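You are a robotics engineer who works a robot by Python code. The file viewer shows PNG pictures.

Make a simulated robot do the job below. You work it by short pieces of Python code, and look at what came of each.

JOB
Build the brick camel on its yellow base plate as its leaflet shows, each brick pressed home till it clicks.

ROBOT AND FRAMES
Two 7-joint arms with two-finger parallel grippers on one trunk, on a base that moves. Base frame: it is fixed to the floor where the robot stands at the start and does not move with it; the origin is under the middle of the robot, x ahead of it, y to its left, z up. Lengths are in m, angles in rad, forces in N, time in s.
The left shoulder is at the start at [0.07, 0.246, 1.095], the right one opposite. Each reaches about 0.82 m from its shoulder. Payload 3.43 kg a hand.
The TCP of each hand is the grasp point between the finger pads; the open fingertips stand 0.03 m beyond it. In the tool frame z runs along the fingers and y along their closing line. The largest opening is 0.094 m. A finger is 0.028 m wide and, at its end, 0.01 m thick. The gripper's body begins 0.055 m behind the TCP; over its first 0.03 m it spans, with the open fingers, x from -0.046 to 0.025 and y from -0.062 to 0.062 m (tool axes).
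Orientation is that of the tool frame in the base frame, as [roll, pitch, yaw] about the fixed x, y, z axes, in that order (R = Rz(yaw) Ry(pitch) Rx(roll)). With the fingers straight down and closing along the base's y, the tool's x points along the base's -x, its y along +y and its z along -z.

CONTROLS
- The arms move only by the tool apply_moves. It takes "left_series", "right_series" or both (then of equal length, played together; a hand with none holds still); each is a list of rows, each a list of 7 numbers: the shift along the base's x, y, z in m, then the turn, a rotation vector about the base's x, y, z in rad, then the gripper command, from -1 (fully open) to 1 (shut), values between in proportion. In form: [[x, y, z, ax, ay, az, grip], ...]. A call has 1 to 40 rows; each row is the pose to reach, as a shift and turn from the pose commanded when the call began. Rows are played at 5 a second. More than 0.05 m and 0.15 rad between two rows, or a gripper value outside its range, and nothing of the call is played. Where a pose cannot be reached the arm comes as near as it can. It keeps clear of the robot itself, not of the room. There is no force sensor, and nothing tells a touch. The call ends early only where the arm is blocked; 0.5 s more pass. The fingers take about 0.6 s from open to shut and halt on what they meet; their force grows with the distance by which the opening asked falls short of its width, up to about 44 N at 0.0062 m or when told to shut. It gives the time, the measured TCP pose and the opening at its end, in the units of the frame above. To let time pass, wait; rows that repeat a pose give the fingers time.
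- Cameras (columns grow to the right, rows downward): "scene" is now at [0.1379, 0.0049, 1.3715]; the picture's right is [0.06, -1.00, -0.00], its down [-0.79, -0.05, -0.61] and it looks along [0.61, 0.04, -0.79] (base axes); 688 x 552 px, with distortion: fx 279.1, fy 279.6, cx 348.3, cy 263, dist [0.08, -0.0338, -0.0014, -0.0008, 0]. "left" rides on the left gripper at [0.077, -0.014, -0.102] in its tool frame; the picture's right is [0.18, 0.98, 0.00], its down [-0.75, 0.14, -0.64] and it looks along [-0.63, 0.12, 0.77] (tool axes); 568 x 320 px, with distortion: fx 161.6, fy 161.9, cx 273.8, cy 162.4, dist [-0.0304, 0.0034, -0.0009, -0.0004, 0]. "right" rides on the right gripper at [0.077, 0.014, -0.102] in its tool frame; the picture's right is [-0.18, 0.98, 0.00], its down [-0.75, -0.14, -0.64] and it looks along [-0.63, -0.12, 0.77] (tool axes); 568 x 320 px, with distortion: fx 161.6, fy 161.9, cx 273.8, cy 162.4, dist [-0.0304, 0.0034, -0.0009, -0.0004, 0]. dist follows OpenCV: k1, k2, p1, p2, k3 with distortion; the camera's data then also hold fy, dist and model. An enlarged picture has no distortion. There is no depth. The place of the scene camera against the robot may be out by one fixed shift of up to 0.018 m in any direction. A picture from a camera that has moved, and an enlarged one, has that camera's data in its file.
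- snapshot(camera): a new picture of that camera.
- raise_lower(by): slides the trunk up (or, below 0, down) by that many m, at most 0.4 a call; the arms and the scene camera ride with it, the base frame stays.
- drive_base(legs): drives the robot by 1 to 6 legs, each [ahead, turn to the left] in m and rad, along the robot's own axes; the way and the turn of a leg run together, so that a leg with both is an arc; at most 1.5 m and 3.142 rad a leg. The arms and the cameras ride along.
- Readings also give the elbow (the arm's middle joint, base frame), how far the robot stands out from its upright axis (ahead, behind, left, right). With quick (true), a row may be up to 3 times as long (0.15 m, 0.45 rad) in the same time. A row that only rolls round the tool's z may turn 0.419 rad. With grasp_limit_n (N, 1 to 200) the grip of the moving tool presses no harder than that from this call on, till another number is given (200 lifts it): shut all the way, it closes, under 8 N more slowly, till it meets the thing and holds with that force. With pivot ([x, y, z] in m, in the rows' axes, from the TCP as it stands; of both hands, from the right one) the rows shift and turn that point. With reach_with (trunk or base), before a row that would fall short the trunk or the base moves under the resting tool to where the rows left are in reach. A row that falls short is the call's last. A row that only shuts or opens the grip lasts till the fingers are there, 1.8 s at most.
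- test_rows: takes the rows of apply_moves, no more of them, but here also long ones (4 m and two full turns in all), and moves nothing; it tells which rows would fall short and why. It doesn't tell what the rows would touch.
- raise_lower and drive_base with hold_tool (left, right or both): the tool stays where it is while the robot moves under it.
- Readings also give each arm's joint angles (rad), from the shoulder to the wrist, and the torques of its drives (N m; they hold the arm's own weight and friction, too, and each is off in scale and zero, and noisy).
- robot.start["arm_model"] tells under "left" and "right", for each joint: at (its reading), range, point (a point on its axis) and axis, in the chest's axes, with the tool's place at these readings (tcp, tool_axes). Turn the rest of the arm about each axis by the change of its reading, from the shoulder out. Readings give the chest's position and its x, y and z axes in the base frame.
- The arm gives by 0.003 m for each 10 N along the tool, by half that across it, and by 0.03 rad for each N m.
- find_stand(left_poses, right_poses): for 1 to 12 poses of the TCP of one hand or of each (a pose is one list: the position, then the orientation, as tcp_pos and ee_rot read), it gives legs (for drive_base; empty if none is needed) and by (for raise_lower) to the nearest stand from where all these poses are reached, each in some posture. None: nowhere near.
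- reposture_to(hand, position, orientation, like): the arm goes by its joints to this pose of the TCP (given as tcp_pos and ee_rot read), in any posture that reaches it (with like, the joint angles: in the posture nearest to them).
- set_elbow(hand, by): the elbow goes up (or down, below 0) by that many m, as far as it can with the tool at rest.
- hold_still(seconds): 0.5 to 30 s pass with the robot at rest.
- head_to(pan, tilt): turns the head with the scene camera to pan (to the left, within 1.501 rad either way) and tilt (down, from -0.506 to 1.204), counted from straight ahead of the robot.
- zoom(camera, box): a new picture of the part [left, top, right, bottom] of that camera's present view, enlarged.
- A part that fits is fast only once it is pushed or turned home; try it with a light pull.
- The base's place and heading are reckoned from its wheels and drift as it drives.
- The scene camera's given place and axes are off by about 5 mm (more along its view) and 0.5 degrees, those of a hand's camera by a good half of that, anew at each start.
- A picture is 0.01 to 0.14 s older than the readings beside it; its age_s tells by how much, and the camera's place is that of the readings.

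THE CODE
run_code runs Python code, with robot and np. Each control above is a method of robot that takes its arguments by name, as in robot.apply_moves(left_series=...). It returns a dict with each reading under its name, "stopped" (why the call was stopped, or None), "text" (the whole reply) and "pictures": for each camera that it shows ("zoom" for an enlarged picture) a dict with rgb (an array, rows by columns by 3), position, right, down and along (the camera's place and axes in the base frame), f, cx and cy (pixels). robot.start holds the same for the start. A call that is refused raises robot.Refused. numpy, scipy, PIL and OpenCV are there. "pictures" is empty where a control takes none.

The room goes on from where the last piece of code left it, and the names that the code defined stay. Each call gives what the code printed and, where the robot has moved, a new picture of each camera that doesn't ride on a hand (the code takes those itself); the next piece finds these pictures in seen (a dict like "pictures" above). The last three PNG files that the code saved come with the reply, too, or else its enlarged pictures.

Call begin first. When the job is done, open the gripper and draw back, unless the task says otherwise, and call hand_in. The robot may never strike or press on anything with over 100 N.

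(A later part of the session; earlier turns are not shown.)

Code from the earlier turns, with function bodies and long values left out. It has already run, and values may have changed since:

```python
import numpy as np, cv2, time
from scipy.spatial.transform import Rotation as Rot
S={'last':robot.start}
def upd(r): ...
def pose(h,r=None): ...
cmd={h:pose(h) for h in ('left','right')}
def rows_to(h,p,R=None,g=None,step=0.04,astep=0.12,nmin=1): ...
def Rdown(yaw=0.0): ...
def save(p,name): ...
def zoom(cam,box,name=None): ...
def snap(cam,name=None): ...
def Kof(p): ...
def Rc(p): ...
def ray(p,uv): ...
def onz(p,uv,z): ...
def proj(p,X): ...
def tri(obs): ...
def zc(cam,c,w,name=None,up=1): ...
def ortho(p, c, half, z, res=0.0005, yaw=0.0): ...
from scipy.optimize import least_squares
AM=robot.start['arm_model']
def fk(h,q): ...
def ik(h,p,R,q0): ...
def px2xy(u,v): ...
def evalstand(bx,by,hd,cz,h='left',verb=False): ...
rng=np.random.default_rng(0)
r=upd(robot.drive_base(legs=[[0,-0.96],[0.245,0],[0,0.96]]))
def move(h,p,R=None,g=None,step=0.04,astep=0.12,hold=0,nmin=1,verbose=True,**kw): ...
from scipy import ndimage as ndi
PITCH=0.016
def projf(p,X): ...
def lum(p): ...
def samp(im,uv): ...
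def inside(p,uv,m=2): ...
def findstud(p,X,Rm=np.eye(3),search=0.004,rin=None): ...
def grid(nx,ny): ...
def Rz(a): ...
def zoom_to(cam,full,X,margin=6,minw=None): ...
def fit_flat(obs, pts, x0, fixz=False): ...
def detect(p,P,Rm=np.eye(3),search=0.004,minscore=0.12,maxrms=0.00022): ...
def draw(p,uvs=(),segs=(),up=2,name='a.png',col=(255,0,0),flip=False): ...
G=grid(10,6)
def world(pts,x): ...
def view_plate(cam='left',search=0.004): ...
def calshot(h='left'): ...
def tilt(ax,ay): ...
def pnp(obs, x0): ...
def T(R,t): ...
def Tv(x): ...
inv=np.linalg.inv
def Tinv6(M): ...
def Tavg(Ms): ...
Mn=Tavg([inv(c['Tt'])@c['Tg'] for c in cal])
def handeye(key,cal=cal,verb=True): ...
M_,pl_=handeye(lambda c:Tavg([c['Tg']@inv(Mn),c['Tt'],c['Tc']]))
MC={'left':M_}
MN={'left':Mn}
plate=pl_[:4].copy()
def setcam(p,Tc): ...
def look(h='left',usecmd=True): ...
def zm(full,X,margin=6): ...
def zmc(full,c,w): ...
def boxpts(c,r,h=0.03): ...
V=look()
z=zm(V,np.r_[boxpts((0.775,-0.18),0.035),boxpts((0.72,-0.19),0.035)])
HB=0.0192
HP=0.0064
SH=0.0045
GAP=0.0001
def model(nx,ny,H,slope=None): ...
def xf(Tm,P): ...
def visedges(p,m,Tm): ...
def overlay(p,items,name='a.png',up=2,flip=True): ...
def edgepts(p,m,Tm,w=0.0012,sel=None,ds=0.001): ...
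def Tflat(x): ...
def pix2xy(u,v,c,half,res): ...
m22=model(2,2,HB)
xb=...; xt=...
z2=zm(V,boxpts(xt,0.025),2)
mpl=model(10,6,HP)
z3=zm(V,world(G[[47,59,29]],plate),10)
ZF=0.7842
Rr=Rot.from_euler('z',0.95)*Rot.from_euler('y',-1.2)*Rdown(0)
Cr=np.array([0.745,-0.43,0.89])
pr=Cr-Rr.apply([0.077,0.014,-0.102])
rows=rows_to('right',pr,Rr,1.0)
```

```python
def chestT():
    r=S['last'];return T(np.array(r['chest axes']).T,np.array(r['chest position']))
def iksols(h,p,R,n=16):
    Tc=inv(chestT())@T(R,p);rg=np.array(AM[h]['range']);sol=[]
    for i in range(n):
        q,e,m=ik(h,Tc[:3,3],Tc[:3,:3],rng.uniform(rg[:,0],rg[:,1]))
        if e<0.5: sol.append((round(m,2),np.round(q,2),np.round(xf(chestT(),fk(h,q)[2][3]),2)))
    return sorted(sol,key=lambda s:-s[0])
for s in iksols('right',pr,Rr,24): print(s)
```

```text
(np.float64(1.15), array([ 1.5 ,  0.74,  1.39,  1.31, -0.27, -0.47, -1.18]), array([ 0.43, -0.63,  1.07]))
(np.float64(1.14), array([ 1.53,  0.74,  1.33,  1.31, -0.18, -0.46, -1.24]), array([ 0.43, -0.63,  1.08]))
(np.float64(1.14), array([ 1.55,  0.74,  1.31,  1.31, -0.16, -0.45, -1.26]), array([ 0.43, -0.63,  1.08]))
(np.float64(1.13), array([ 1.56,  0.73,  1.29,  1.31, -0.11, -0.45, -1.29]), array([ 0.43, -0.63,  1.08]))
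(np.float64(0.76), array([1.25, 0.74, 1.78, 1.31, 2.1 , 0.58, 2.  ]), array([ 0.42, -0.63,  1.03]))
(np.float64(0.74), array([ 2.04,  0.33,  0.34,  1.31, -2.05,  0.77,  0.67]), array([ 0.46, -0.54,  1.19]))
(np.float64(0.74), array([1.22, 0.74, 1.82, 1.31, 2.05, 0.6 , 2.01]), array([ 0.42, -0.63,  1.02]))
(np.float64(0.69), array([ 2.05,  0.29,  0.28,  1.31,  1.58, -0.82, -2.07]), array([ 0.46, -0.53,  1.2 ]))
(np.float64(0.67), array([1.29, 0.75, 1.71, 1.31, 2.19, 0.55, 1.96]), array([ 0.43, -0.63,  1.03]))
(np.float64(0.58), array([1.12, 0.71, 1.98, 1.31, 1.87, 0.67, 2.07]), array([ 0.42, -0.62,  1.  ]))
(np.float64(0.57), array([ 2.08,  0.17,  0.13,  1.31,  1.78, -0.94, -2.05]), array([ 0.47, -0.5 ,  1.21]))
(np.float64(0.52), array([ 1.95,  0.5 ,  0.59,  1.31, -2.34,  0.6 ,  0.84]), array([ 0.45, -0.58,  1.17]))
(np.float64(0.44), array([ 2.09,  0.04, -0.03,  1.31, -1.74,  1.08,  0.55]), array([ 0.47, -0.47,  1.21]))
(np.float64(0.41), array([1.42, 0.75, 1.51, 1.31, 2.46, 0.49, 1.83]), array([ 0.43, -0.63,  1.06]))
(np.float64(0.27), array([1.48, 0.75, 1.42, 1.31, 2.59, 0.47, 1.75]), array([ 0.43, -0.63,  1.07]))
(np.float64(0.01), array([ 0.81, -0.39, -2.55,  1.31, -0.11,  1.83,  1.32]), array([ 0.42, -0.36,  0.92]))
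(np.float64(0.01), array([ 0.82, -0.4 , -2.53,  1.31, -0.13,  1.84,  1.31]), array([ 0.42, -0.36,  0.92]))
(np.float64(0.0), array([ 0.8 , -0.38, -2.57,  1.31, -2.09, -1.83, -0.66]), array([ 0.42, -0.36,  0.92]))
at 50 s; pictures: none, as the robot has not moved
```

```python
move('right',[0.58,-0.58,1.06],Rdown(0),g=1.0)
r=upd(robot.reposture_to(hand='right',position=[0.80,-0.50,1.03],orientation=[float(a) for a in Rr.as_euler('xyz')],like=[1.6,0.8,1.4,1.3,-0.27,-0.47,-1.18]))
print(r['stopped'],r['right_tcp_pos'],r['right_joint angles'])
cmd['right']=(np.array([0.80,-0.50,1.03]),Rr)
move('right',pr,Rr)
Rv=snap('right','a.png')
z=zoom_to('right',Rv,np.r_[world(G,plate),world(G,plate)+[0,0,0.08]],5);save(cv2.resize(z['rgb'],None,fx=2,fy=2,interpolation=cv2.INTER_CUBIC)[::-1,::-1].copy(),'b.png');print(z['f'])
```

```text
right at [ 0.5479 -0.4956  1.0501] w 0.0001 err mm [-32.1  84.4  -9.9] mrad [  5.  -3. -13.] q [ 2.83  1.04  0.6   2.06  1.54  1.84 -3.01]  ['right hand out of reach, approached as far as the arm can: row 3 (row 3: joint 7 at its end (1 is at the shoulder); short by 0.018 m and 0.0 rad)']
Traceback (most recent call last):
  File "code24", line 2, in <module>
    move('right',[0.58,-0.58,1.06],Rdown(0),g=1.0)
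    ~~~~^^^^^^^^^^^^^^^^^^^^^^^^^^^^^^^^^^^^^^^^^^
  File "code13", line 14, in move
    cmd[h]=pose(h); raise RuntimeError('move fell short / stopped')
                    ^^^^^^^^^^^^^^^^^^^^^^^^^^^^^^^^^^^^^^^^^^^^^^^
RuntimeError: move fell short / stopped
at 51 s; pictures: scene
```

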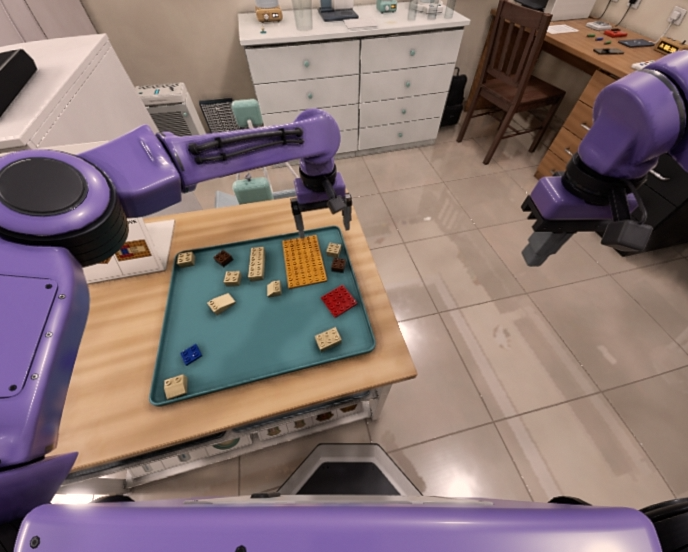

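```python
r=upd(robot.reposture_to(hand='right',position=[0.80,-0.50,1.03],orientation=[float(a) for a in Rr.as_euler('xyz')],like=[1.6,0.8,1.4,1.3,-0.27,-0.47,-1.18]))
print(r['stopped'],r['right_tcp_pos'],r['right_joint angles'])
cmd['right']=(np.array([0.80,-0.50,1.03]),Rr)
move('right',pr,Rr)
Rv=snap('right','a.png')
z=zoom_to('right',Rv,np.r_[world(G,plate),world(G,plate)+[0,0,0.08]],5);save(cv2.resize(z['rgb'],None,fx=2,fy=2,interpolation=cv2.INTER_CUBIC)[::-1,::-1].copy(),'b.png');print(z['f'])
```

```text
None [0.8009, -0.4995, 1.0303] [1.96, 1.018, 1.007, 1.323, 0.113, -0.857, -1.182]
right at [ 0.8281 -0.3396  0.9224] w 0.0001 err mm [ 0.2 -1.5 -2.4] mrad [ 5.  2. -1.] q [ 1.65  0.71  1.14  1.32  0.14 -0.44 -1.47]  
440.5
at 57 s; pictures: scene, a.png, b.png
```

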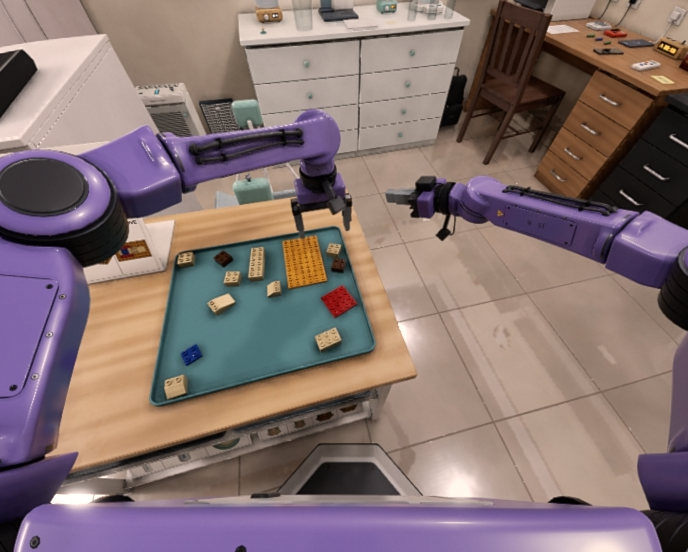

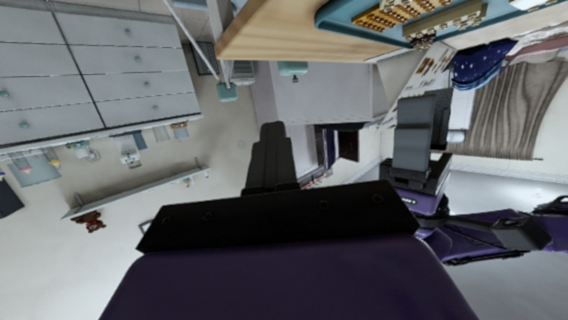

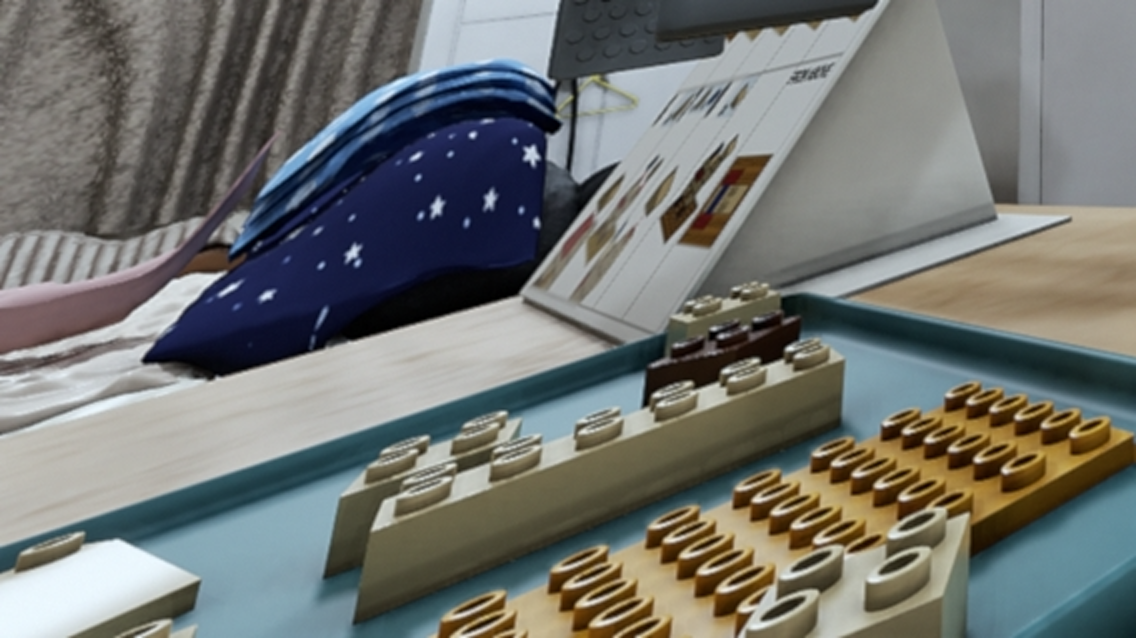

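```python
Rr=Rot.from_euler('z',1.2)*Rot.from_euler('y',-0.85)*Rdown(0)
Cr=np.array([0.765,-0.42,0.885]);pr=Cr-Rr.apply([0.077,0.014,-0.102]);print(pr)
move('right',pr,Rr)
def virt(p,target,width,size=(1100,760)):
    o=np.array(p['position']);al=np.array(target)-o;d=np.linalg.norm(al);al/=d
    rt=np.cross(al,[0,0,1]);rt/=np.linalg.norm(rt);dn=np.cross(al,rt);f=size[0]*d/width
    q=dict(position=o,right=rt,down=dn,along=al,f=f,cx=size[0]/2,cy=size[1]/2)
    U,Vv=np.meshgrid((np.arange(size[0])-q['cx'])/f,(np.arange(size[1])-q['cy'])/f)
    uv=projf(p,o+U[...,None]*rt+Vv[...,None]*dn+al).astype(np.float32)
    q['rgb']=cv2.remap(p['rgb'],uv[...,0],uv[...,1],cv2.INTER_CUBIC);return q
def side(target,width=0.12,name='s.png',cam='right',size=(1100,700)):
    full=snap(cam)
    if cam in CORR: setcam(full,CORR[cam]@T(Rc(full),full['position']))
    else: setcam(full,T(Rc(full),full['position']))
    full['cam']=cam
    o=full['position'];al=np.array(target)-o;al/=np.linalg.norm(al);rt=np.cross(al,[0,0,1]);rt/=np.linalg.norm(rt);dn=np.cross(al,rt)
    X=np.array([np.array(target)+a*rt*width/2+b*dn*width/2*size[1]/size[0] for a in(-1,1) for b in(-1,1)])
    z=zm(full,X,0);q=virt(z,target,width,size)
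    if name: save(q,name)
    return q
CORR={}
q=side([0.738,-0.095,0.84],0.24)
```

```text
[ 0.82423079 -0.30628528  0.87553031]
right at [ 0.8243 -0.3059  0.877 ] w 0.0001 err mm [0.1 0.4 1.5] mrad [3. 1. 2.] q [ 1.74  0.4   0.88  1.    0.09 -0.83 -1.16]
at 58 s; pictures: scene, s.png
```

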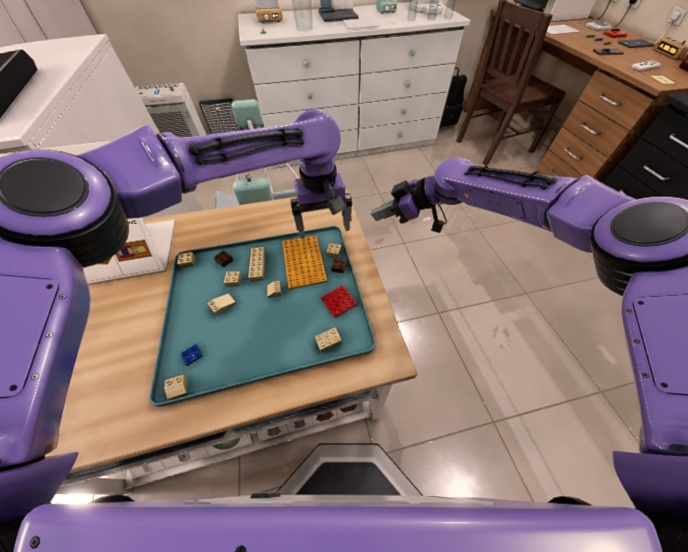

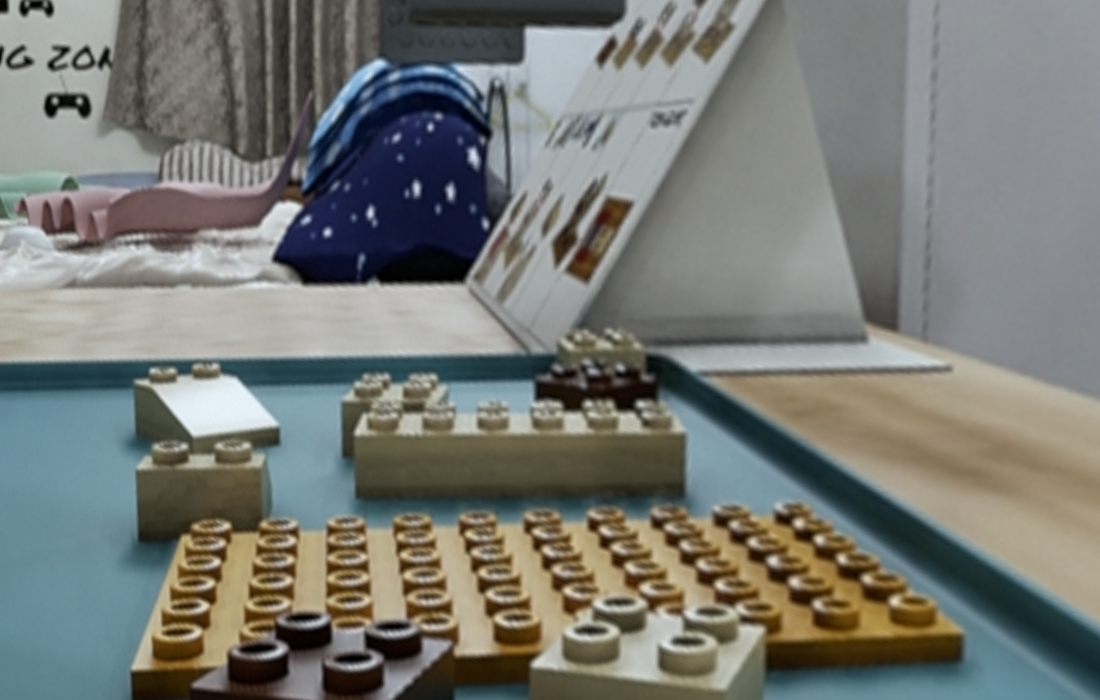

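```python
def wcmd(w): return float(np.clip(1-2*w/0.094,-1,1))
move('left',[0.738,-0.0954,0.86],Rdown(plate[3]),g=wcmd(0.04),hold=2)
def fingersegs(p,Tt,w):
    segs=[]
    for s in(-1,1):
        P=[[0.014,s*w/2,0.0],[0.014,s*w/2,0.03],[-0.014,s*w/2,0.03],[-0.014,s*w/2,0.0]]
        uv=projf(p,xf(Tt,P));segs+=[(uv[i],uv[i+1],(0,255,255)) for i in range(3)]
        uv=projf(p,xf(Tt,[[0.014,s*w/2,0.03],[0.014,s*(w/2+0.01),0.03]]));segs.append((uv[0],uv[1],(255,0,255)))
    return segs
V=look();w=S['last']['left_width']
z=zm(V,xf(V['Tt'],[[0.014,0.035,0.035],[0.014,-0.035,0.035],[-0.014,0.03,0],[-0.014,-0.03,0]]),3)
draw(z,[],fingersegs(z,V['Tt'],w),2,'a.png',flip=True)
# register right camera
def regcam(cam='right',pts=None):
    full=snap(cam);Tg=T(Rc(full),full['position']);full['cam']=cam
    C=CORR.get(cam,np.eye(4))
    W=world(G,plate)
    setcam(full,C@Tg);zs=[zm(full,W[k],5) for k in (slice(0,30),slice(30,60))]
    for it,srch in enumerate((0.007,0.003)):
        obs=[]
        for z in zs:
            setcam(z,C@Tg);ii,uv,rr=detect(z,W,search=srch,minscore=0.2,maxrms=0.0003)
            if len(ii): obs.append((z,ii,uv))
        c0=plate[:3]
        def TT(x): return T(np.eye(3),c0)@Tv(x)@T(np.eye(3),-c0)
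        def f(x): return np.concatenate([(projf(p,xf(inv(TT(x)),W[ii]))-uv).ravel() for p,ii,uv in obs]+[x[3:]*100])
        s=least_squares(f,np.zeros(6),loss='cauchy',f_scale=0.5,x_scale=1e-3)
        C=TT(s.x)@C;print(sum(len(o[1]) for o in obs),np.round(s.x*1000,1),np.median(np.abs(s.fun)))
    return C
q=side([0.738,-0.095,0.815],0.14,None)
overlay(q,[(mpl,Tflat(plate-[0,0,HP+SH,0]))],'b.png',1,False);
```

```text
left at [ 0.7374 -0.0935  0.8627] w 0.0402 err mm [-0.6  1.9  2.7] mrad [-2. -2.  2.] q [ 1.82  0.34  1.03  1.23 -0.76 -1.47  1.43]
at 59 s; pictures: scene, a.png, b.png
```

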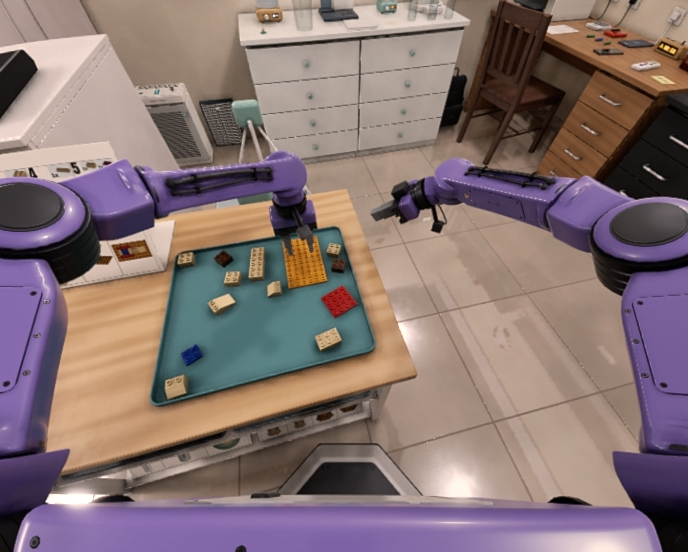

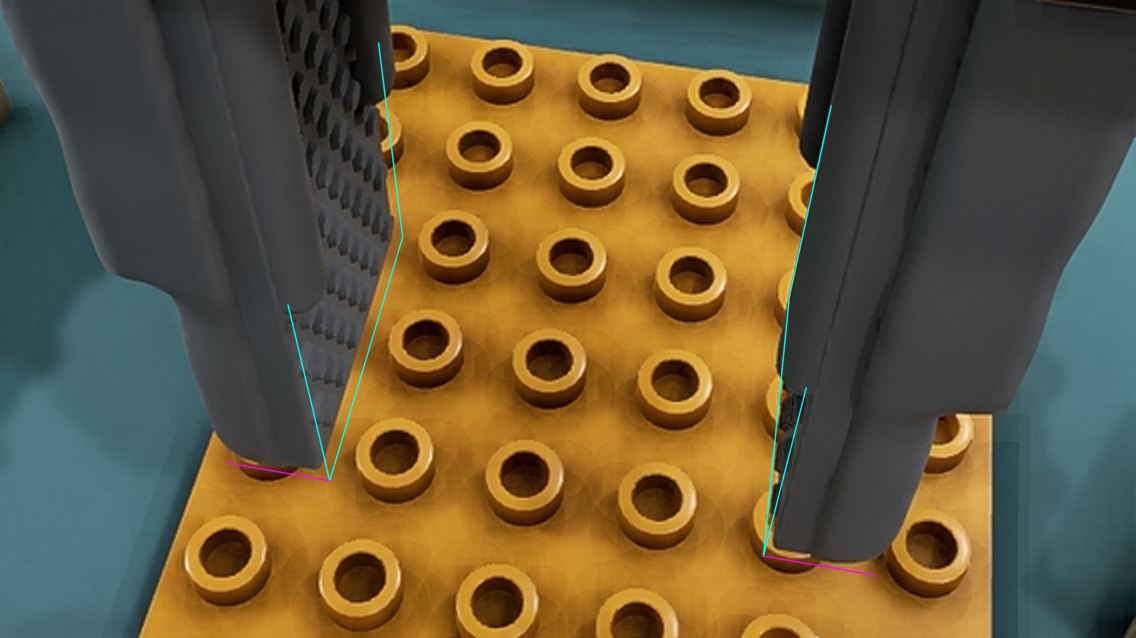

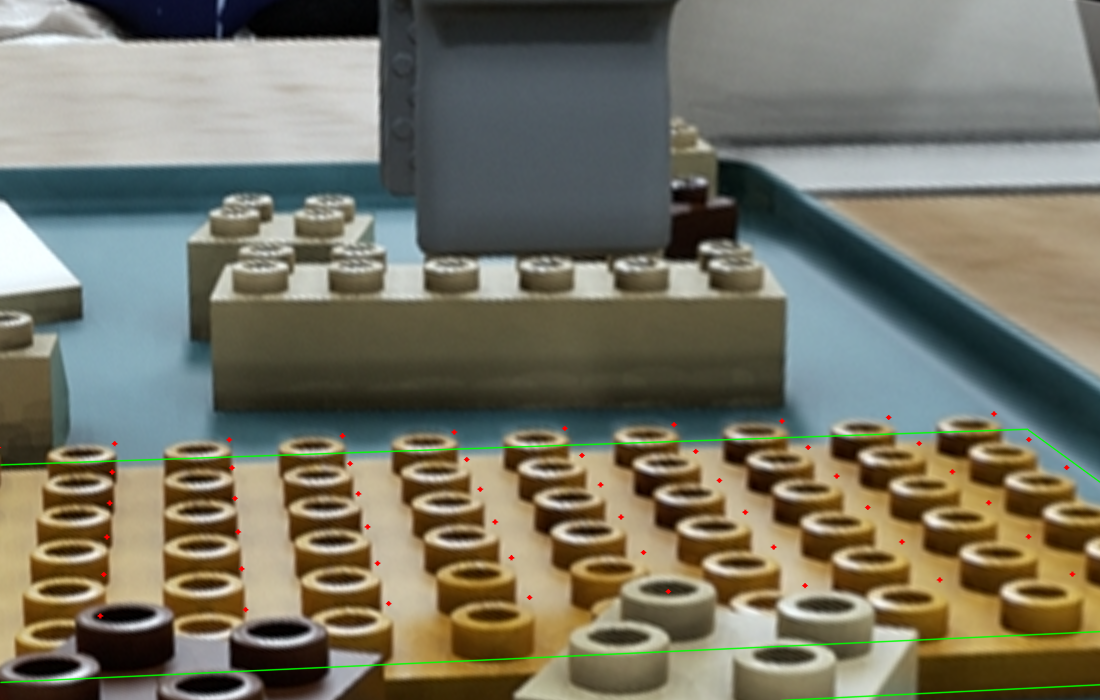

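```python
FIX={}
def regcam(cam='right',verb=True,W=None):
    full=snap(cam);full['cam']=cam
    Tg=FIX[cam]
    W=world(G,plate) if W is None else W
    setcam(full,Tg);n=len(W);zs=[zm(full,W[k],4) for k in (slice(0,n//2),slice(n//2,n))]
    for it,srch in enumerate((0.005,0.002)):
        obs=[]
        for z in zs:
            setcam(z,Tg);ii,uv,rr=detect(z,W,search=srch,minscore=0.2,maxrms=0.0003)
            if len(ii): obs.append((z,ii,uv))
        c0=plate[:3]
        def TT(x): return T(np.eye(3),c0)@Tv(x)@T(np.eye(3),-c0)
        def f(x): return np.concatenate([(projf(p,xf(inv(TT(x)),W[ii]))-uv).ravel() for p,ii,uv in obs]+[x[3:]*100])
        s=least_squares(f,np.zeros(6),loss='cauchy',f_scale=0.5,x_scale=1e-3)
        Tg=TT(s.x)@Tg
        if verb: print(sum(len(o[1]) for o in obs),np.round(s.x*1000,1),np.median(np.abs(s.fun)))
    FIX[cam]=Tg
def side(target,width=0.12,name='s.png',cam='right',size=(1100,700)):
    full=snap(cam)
    setcam(full,FIX[cam] if cam in FIX else T(Rc(full),full['position']))
    full['cam']=cam
    o=full['position'];al=np.array(target)-o;al/=np.linalg.norm(al);rt=np.cross(al,[0,0,1]);rt/=np.linalg.norm(rt);dn=np.cross(al,rt)
    X=np.array([np.array(target)+a*rt*width/2+b*dn*width/2*size[1]/size[0] for a in(-1,1) for b in(-1,1)])
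    z=zm(full,X,0);q=virt(z,target,width,size)
    if name: save(q,name)
    return q
f_=snap('right');FIX['right']=T(np.eye(3),[0.0048,0,0.0018])@T(Rc(f_),f_['position'])
regcam()
q=side([0.738,-0.095,0.815],0.14,None)
im=overlay(q,[(mpl,Tflat(plate-[0,0,HP+SH,0]))],None,1,False);q['rgb']=im
draw(q,[],fingersegs(q,V['Tt'],w),1,'a.png')
move('left',[0.738,-0.0954,0.92],g=-1)
move('left',[0.75,0.08,0.95],Rdown(0.226))
V=look();save(V,'b.png')
z=zm(V,boxpts((0.725,0.08),0.085),2)
save(ortho(z,(0.725,0.08),(0.085,0.11),0.808,0.0002),'c.png')
```

```text
61 [-0.9  3.  -0.8 -4.2 -1.9 -0.2] 0.14760266640564623
61 [-0.  -0.  -0.  -0.  -0.1 -0.1] 0.14138191814981838
left at [ 0.7374 -0.0946  0.9222] w 0.0941 err mm [-0.6  0.8  2.2] mrad [-2. -2.  2.] q [ 1.93  0.35  1.05  1.25 -0.64 -1.58  1.46]  
left at [0.7495 0.0825 0.9502] w 0.0941 err mm [-0.5  2.5  0.2] mrad [-4.  0.  1.] q [ 1.97  0.7   1.04  1.25 -0.67 -1.72  1.21]
at 63 s; pictures: scene, a.png, b.png, c.png
```

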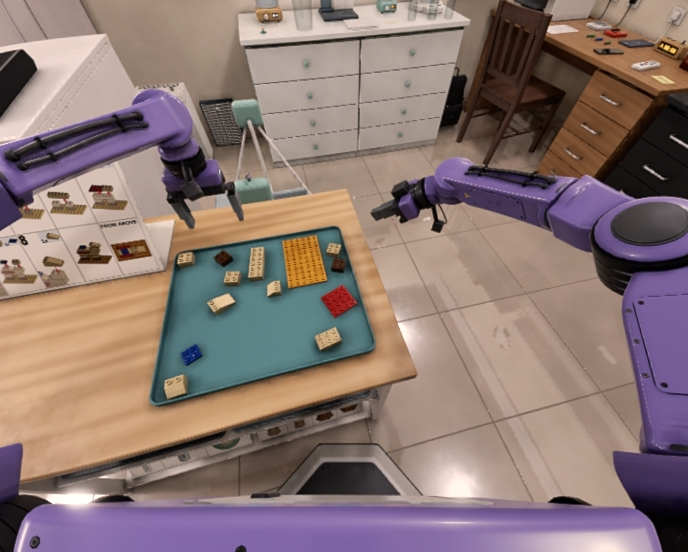

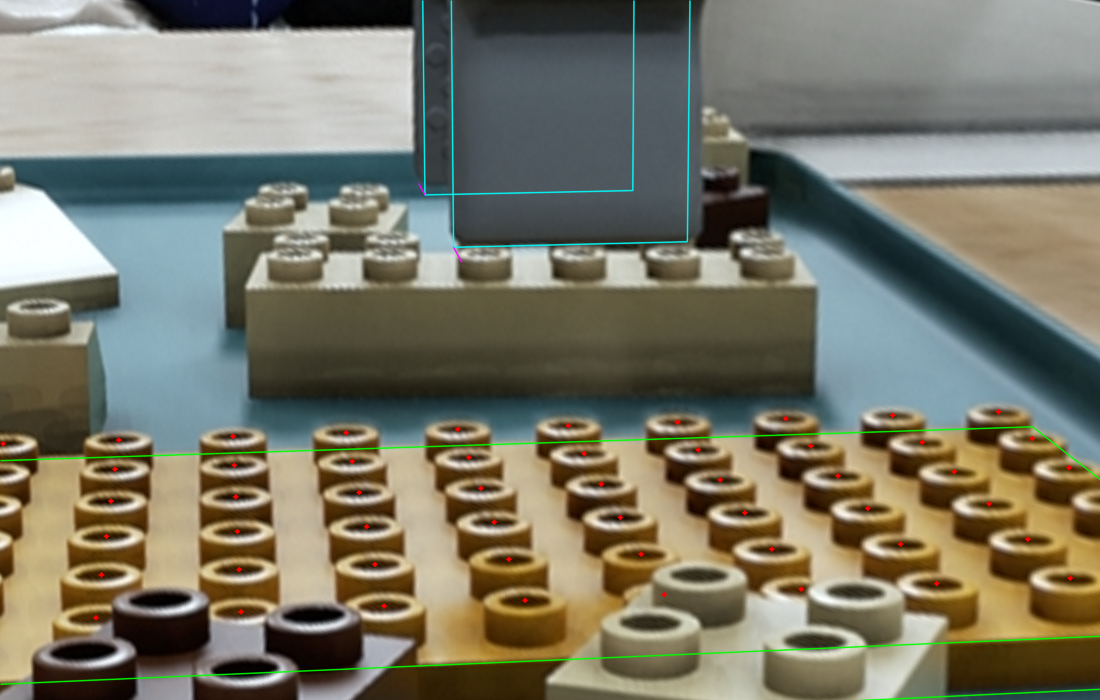

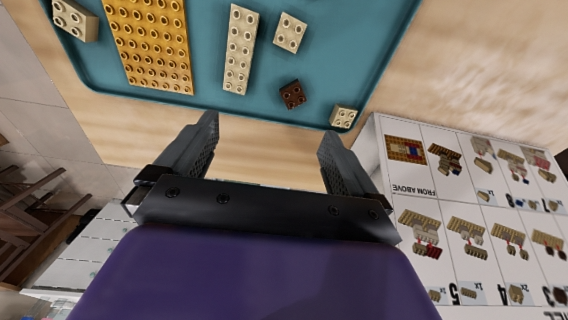

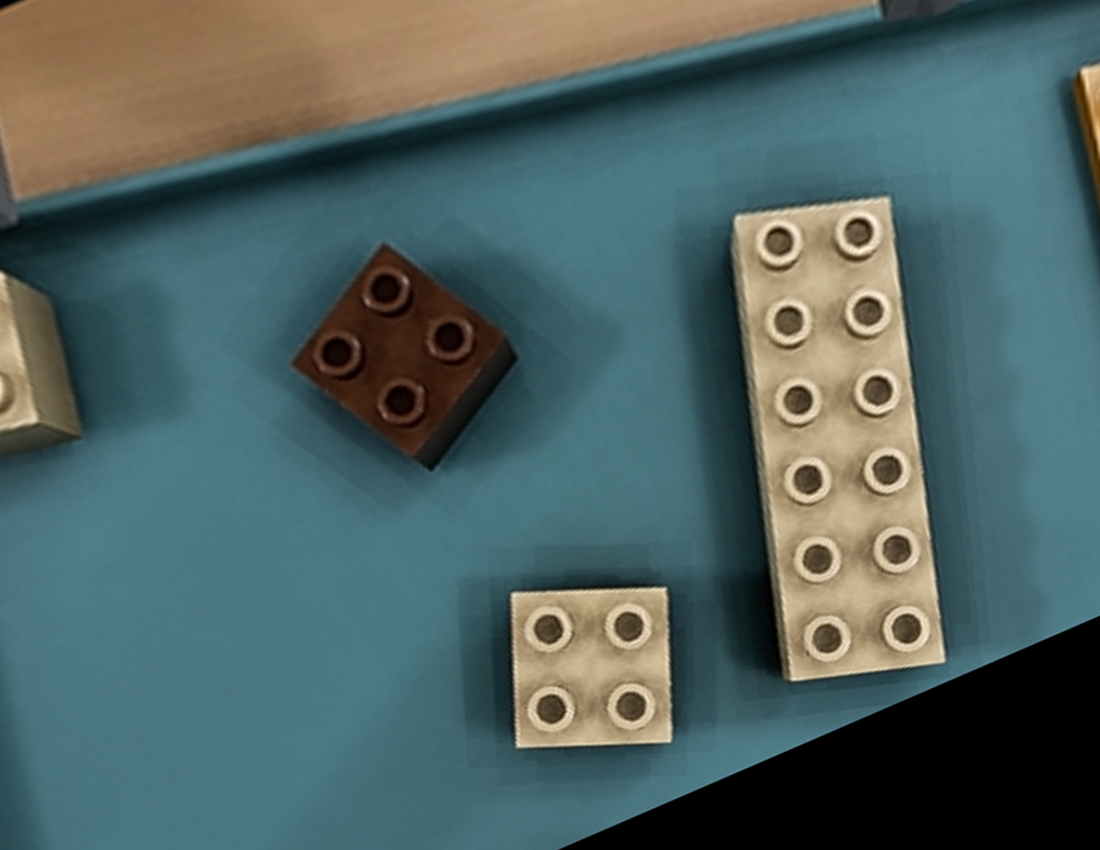

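```python
def fitpart(pics,m,T0,mode='flat',search=0.004,edges=True,sel=None,prior=None,ew=0.0008,verb=True,skip=()):
    # mode: flat (x,y,yaw), flatz (x,y,z,yaw), free
    Tm=T0.copy();idx={'flat':[0,1,5],'flatz':[0,1,2,5],'free':[0,1,2,3,4,5]}[mode]
    c=np.array([0,0,m['H']/2])
    for it in range(3):
        so=[];eo=[]
        for p in pics:
            ii,uv,rr=detect(p,xf(Tm,m['studs']),Tm[:3,:3],search=search if it==0 else 0.0015)
            k=[j for j,i in enumerate(ii) if i not in skip]
            if len(k): so.append((p,ii[k],uv[k]))
            if edges and (it>0 or not len(ii)):
                E=edgepts(p,m,Tm,ew if it<2 else ew*0.6,sel)
                if E: eo.append((p,np.array([e[0] for e in E]),np.array([e[1] for e in E]),np.array([e[2] for e in E])))
        def mk(x):
            v=np.zeros(6);v[idx]=x;return Tm@T(np.eye(3),c)@Tv(v)@T(np.eye(3),-c)
        def f(x,split=False):
            M=mk(x);a=[];b=[]
            for p,ii,uv in so:
                s=((M[:3,3]-p['position'])@p['along'])/p['f']*1000
                a.append(((projf(p,xf(M,m['studs'][ii]))-uv)*s).ravel())
            for p,P,uv,nr in eo:
                s=((M[:3,3]-p['position'])@p['along'])/p['f']*1000
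                b.append(((projf(p,xf(M,P))-uv)*nr).sum(1)*s)
            a=np.concatenate(a) if a else np.zeros(0);b=np.concatenate(b) if b else np.zeros(0)
            if split: return a,b
            rob=lambda r,s:np.sign(r)*s*np.sqrt(np.log1p((r/s)**2))
            pr=Tinv6(inv(T0@T(np.eye(3),c))@M@T(np.eye(3),c))*(prior if prior is not None else np.array([1,1,1,.1,.1,.1]))
            return np.r_[rob(a,0.3 if it else 3),0.35*rob(b,0.1),pr]
        s=least_squares(f,np.zeros(len(idx)),x_scale=1e-3)
        a,b=f(s.x,True);Tm=mk(s.x)
    if verb: print('   fit: studs',len(a)//2,'rms %.3f'%(np.sqrt(np.mean(a**2)) if len(a) else -1),'edge pts',len(b),'med %.3f'%(np.median(np.abs(b)) if len(b) else -1))
    return Tm
def corners(m,Tm): return xf(Tm,[[a*m['a'],b*m['b'],z] for a in(-1,1) for b in(-1,1) for z in(0,m['H']+SH)])
def yawof(Tm): return float(np.arctan2(Tm[1,0],Tm[0,0]))
def show(Tm): return np.round(Tm[:3,3],4),np.round(Rot.from_matrix(Tm[:3,:3]).as_euler('xyz'),4)
m26=model(6,2,HB);m23=model(3,2,HB);m44=model(4,4,HP);mbl=model(2,2,HP)
P={}
def setpart(n,m,xy,yaw): P[n]=dict(m=m,T=Tflat(np.r_[xy,ZF,yaw]))
f=lambda u,v:pix2xy(u,v,(0.725,0.08),(0.085,0.11),0.0002)
setpart('brownL',m22,f(394,347),-0.66);setpart('tanM',m22,f(590,667),0.03);setpart('b26',m26,f(842,436),0.124)
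setpart('tanR',m22,xt[:2],xt[3]);setpart('brownR',m22,xb[:2],xb[3])
def survey(n,V=None,mode='flat',name='a.png',search=0.004):
    V=V or look();z=zm(V,corners(P[n]['m'],P[n]['T']),5)
    Tm=fitpart([z],P[n]['m'],P[n]['T'],mode,search);print(n,show(Tm))
    if mode=='flat': P[n]['T']=Tm
    if name: overlay(z,[(P[n]['m'],Tm)],name)
    return Tm
for n in ('brownL','tanM','b26'): survey(n,V,'flatz',None);survey(n,V,name=None)
Tb=P['brownL']['T']
move('left',np.r_[Tb[:2,3],0.87],Rdown(yawof(Tb)),g=wcmd(0.048),hold=1)
survey('brownL',mode='flatz',name=None);survey('brownL')
```

```text
fit: studs 4 rms 0.117 edge pts 193 med 0.033
brownL (array([0.7419, 0.1123, 0.7813]), array([ 0.    ,  0.    , -0.6522]))
   fit: studs 4 rms 0.021 edge pts 193 med 0.223
brownL (array([0.7412, 0.1116, 0.7842]), array([ 0.    ,  0.    , -0.6499]))
   fit: studs 4 rms 0.047 edge pts 193 med 0.024
tanM (array([0.6765, 0.0722, 0.7835]), array([0.    , 0.    , 0.0347]))
   fit: studs 4 rms 0.022 edge pts 193 med 0.082
tanM (array([0.6765, 0.0722, 0.7842]), array([0.    , 0.    , 0.0341]))
   fit: studs 12 rms 0.042 edge pts 385 med 0.036
b26 (array([0.7231, 0.0214, 0.784 ]), array([0.    , 0.    , 0.1205]))
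   fit: studs 12 rms 0.035 edge pts 385 med 0.050
b26 (array([0.723 , 0.0214, 0.7842]), array([0.    , 0.    , 0.1204]))
left at [0.7408 0.1121 0.8692] w 0.0481 err mm [-0.4  0.5 -0.8] mrad [-0.  4. -1.] q [ 1.78  0.8   1.14  1.29 -0.87 -1.61  0.27]  
   fit: studs 4 rms 0.112 edge pts 193 med 0.062
brownL (array([0.7423, 0.1108, 0.7825]), array([ 0.    ,  0.    , -0.6501]))
   fit: studs 4 rms 0.043 edge pts 193 med 0.234
brownL (array([0.7416, 0.1112, 0.7842]), array([ 0.    ,  0.    , -0.6519]))
at 65 s; pictures: scene, a.png
```

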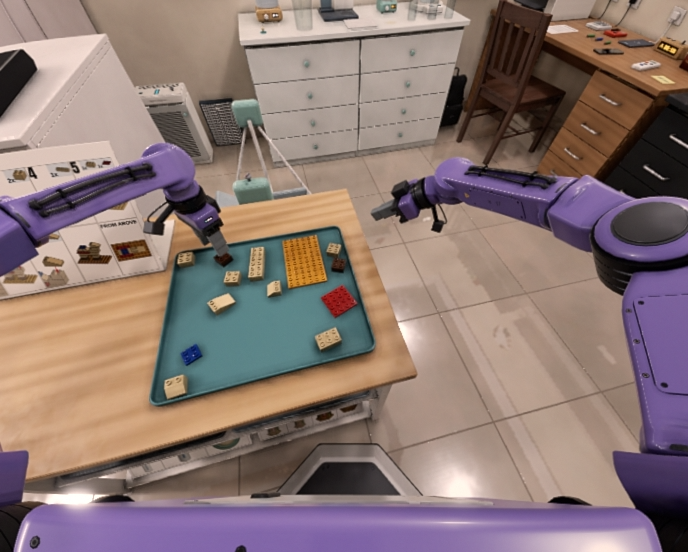

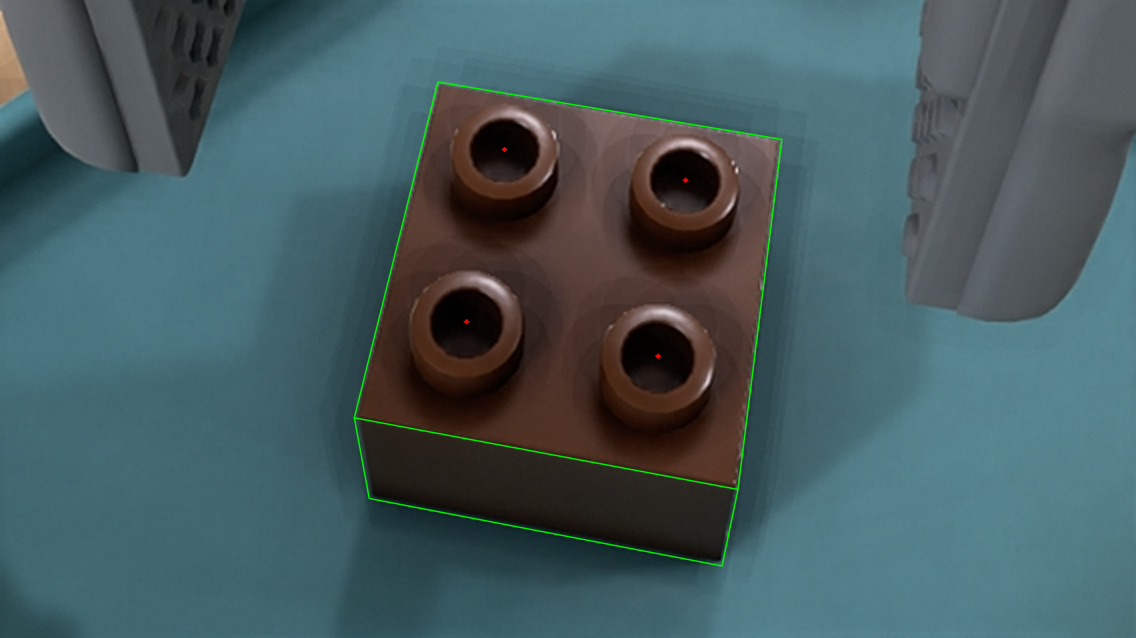

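```python
def edgepts(p,m,Tm,w=0.0012,sel=None,ds=0.001):
    if 'fl' not in p: p['fl']=p['rgb'].astype(np.float32)
    out=[]
    for k,(a,b) in enumerate(visedges(p,m,Tm)):
        n=max(3,int(np.linalg.norm(b-a)/ds));P=a+(b-a)*np.linspace(0.06,0.94,n)[:,None]
        if sel is not None: P=P[sel(P)]
        if not len(P): continue
        W=xf(Tm,P);uv=projf(p,W);e=projf(p,xf(Tm,[a,b]));t=e[1]-e[0];t/=np.linalg.norm(t);nr=np.array([-t[1],t[0]])
        wp=w*p['f']/np.mean((W-p['position'])@p['along']);wp=max(wp,2.5);s=np.arange(-wp,wp+.01,0.25)
        Q=uv[:,None,None,:]+s[None,:,None,None]*nr+np.array([-1.5,0,1.5])[None,None,:,None]*t
        g=0
        for ch in range(3): g=g+ndi.gaussian_filter1d(samp(p['fl'][...,ch],Q).mean(2),3.0,axis=1,order=1,mode='nearest')**2
        g=np.sqrt(g)*4;j=g.argmax(1);gm=g.max(1)
        ww=np.clip(g-0.6*gm[:,None],0,None)*(np.abs(s[None]-s[j][:,None])<1.6);so=(ww*s).sum(1)/(ww.sum(1)+1e-9)
        ok=inside(p,Q).all((1,2))&(j>0)&(j<len(s)-1)&(gm>3.5)
        for i in np.where(ok)[0]: out.append((P[i],uv[i]+so[i]*nr,nr,k))
    return out
V=look()
def dims(n):
    m=P[n]['m'];z=zm(V,corners(m,P[n]['T']),5);Tm=fitpart([z],m,P[n]['T'],'flatz',verb=False)
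    ii,uv,rr=detect(z,xf(Tm,m['studs']),search=0.001);E=edgepts(z,m,Tm,0.0008)
    Pp=np.array([e[0] for e in E]);U=np.array([e[1] for e in E]);N=np.array([e[2] for e in E])
    def f(x):
        M=Tm@Tv([x[0],x[1],x[2],0,0,x[3]])
        Q=Pp*[1-x[4]/m['a'],1-x[4]/m['b'],1]
        return np.r_[(projf(z,xf(M,m['studs'][ii]+[0,0,x[5]]))-uv).ravel(),0.4*((projf(z,xf(M,Q))-U)*N).sum(1)]
    s=least_squares(f,np.zeros(6),loss='cauchy',f_scale=0.2,x_scale=1e-3);print(n,len(ii),len(E),'z',Tm[2,3]+s.x[2],'dGAP,dSH mm',np.round(s.x[4:]*1000,3),np.median(np.abs(s.fun)))
    return z,Tm
for n in ('brownL','tanM'): z,Tm=dims(n)
overlay(z,[(m22,Tm)]);
```

```text
brownL 4 193 z 0.7845379882282343 dGAP,dSH mm [ 0.191 -0.259] 0.0759838660619559
tanM 4 193 z 0.7835934331315302 dGAP,dSH mm [ 0.088 -0.396] 0.07040616520963443
at 65 s; pictures: a.png
```

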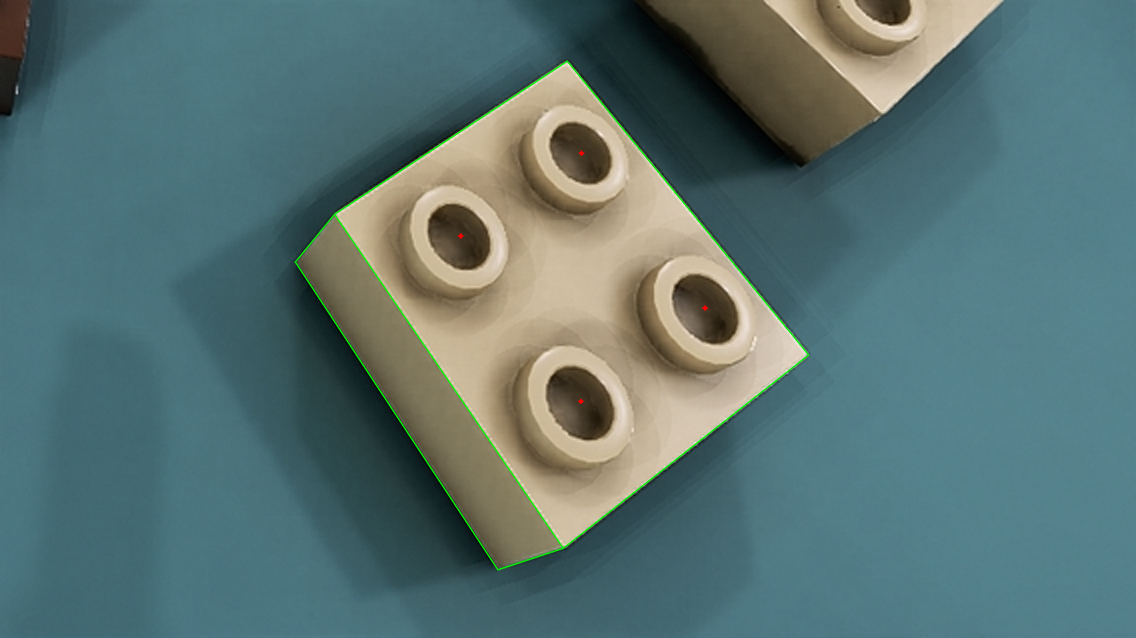

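```python
GAP=0.00023;SH=0.0042;ZF=0.7844
m22=model(2,2,HB);m26=model(6,2,HB);m23=model(3,2,HB);m44=model(4,4,HP);mbl=model(2,2,HP);mpl=model(10,6,HP)
for n in P:
    P[n]['m']=m26 if n=='b26' else m22;P[n]['T'][2,3]=ZF
H={}
def gripto(g,n=2,h='left',**kw):
    return move(h,cmd[h][0],g=g,hold=n-1,**kw)
def heldsel(m): return lambda Q:(np.abs(Q[:,1])<m['b']-0.0015)
def inhand(V=None,name='a.png',prior=None,mode='free'):
    V=V or look();m=H['m'];T0=V['Tt']@H['T']
    z=zm(V,corners(m,T0),4)
    Tm=fitpart([z],m,T0,mode,0.003,sel=H.get('sel',heldsel(m)),prior=prior if prior is not None else np.array([20,20,20,3,3,1.]))
    H['T']=inv(V['Tt'])@Tm
    D=T(Rdown(0),[0,0,0])@H['T']
    print('   in hand (mm, ahead/left/up of TCP)',np.round(D[:3,3]*1000,2),'rot mrad',np.round(Rot.from_matrix(D[:3,:3]).as_euler('xyz')*1000,1))
    if name: overlay(z,[(m,Tm)],name)
    return V,Tm
def grasp(n,tip=0.009,k=0,off=(0,0),lift=0.05,**kw):
    # k: quarter turns of the tool against the part's x
    Tb=P[n]['T'];yaw=yawof(Tb)+k*np.pi/2;c=xf(Tb,[off[0],off[1],0])
    tgt=np.r_[c[:2],Tb[2,3]+tip+0.03]
    move('left',np.r_[c[:2],tgt[2]+0.02],Rdown(yaw),verbose=False)
    move('left',tgt,step=0.01)
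    V=look();H['n']=n;H['m']=P[n]['m'];H['T']=inv(V['Tt'])@Tb;H.pop('sel',None)
    return V
def closelift(lift=0.05,**kw):
    gripto(1.0,3,**kw)
    inhand(name=None)
    move('left',cmd['left'][0]+[0,0,lift],step=0.015)
    return inhand(name='b.png')
survey('brownL',name=None)
V=grasp('brownL')
z=zm(V,xf(V['Tt'],[[0.02,0.035,0.04],[0.02,-0.035,0.04],[-0.02,0.03,0.015],[-0.02,-0.03,0.015]]),3);overlay(z,[(m22,P['brownL']['T'])])
closelift(grasp_limit_n=200);
```

```text
fit: studs 4 rms 0.053 edge pts 193 med 0.078
brownL (array([0.7416, 0.1113, 0.7844]), array([ 0.   ,  0.   , -0.651]))
left at [0.7399 0.1116 0.823 ] w 0.0481 err mm [-1.7  0.3 -0.4] mrad [0. 5. 2.] q [ 1.68  0.78  1.15  1.26 -0.95 -1.51  0.24]  
left at [0.7402 0.1117 0.8231] w 0.0302 err mm [-1.4  0.4 -0.3] mrad [0. 5. 2.] q [ 1.68  0.78  1.15  1.26 -0.94 -1.51  0.24]  
   fit: studs 4 rms 0.048 edge pts 92 med 0.044
   in hand (mm, ahead/left/up of TCP) [  1.3    0.24 -38.97] rot mrad [ 2.4  2.9 -1.3]
left at [0.74   0.1134 0.8735] w 0.0302 err mm [-1.6  2.1  0.1] mrad [0. 5. 2.] q [ 1.74  0.81  1.2   1.29 -0.89 -1.64  0.29]  
   fit: studs 4 rms 0.047 edge pts 91 med 0.028
   in hand (mm, ahead/left/up of TCP) [  1.27   0.27 -38.76] rot mrad [ 2.1  0.9 -0.9]
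at 69 s; pictures: scene, a.png, b.png
```

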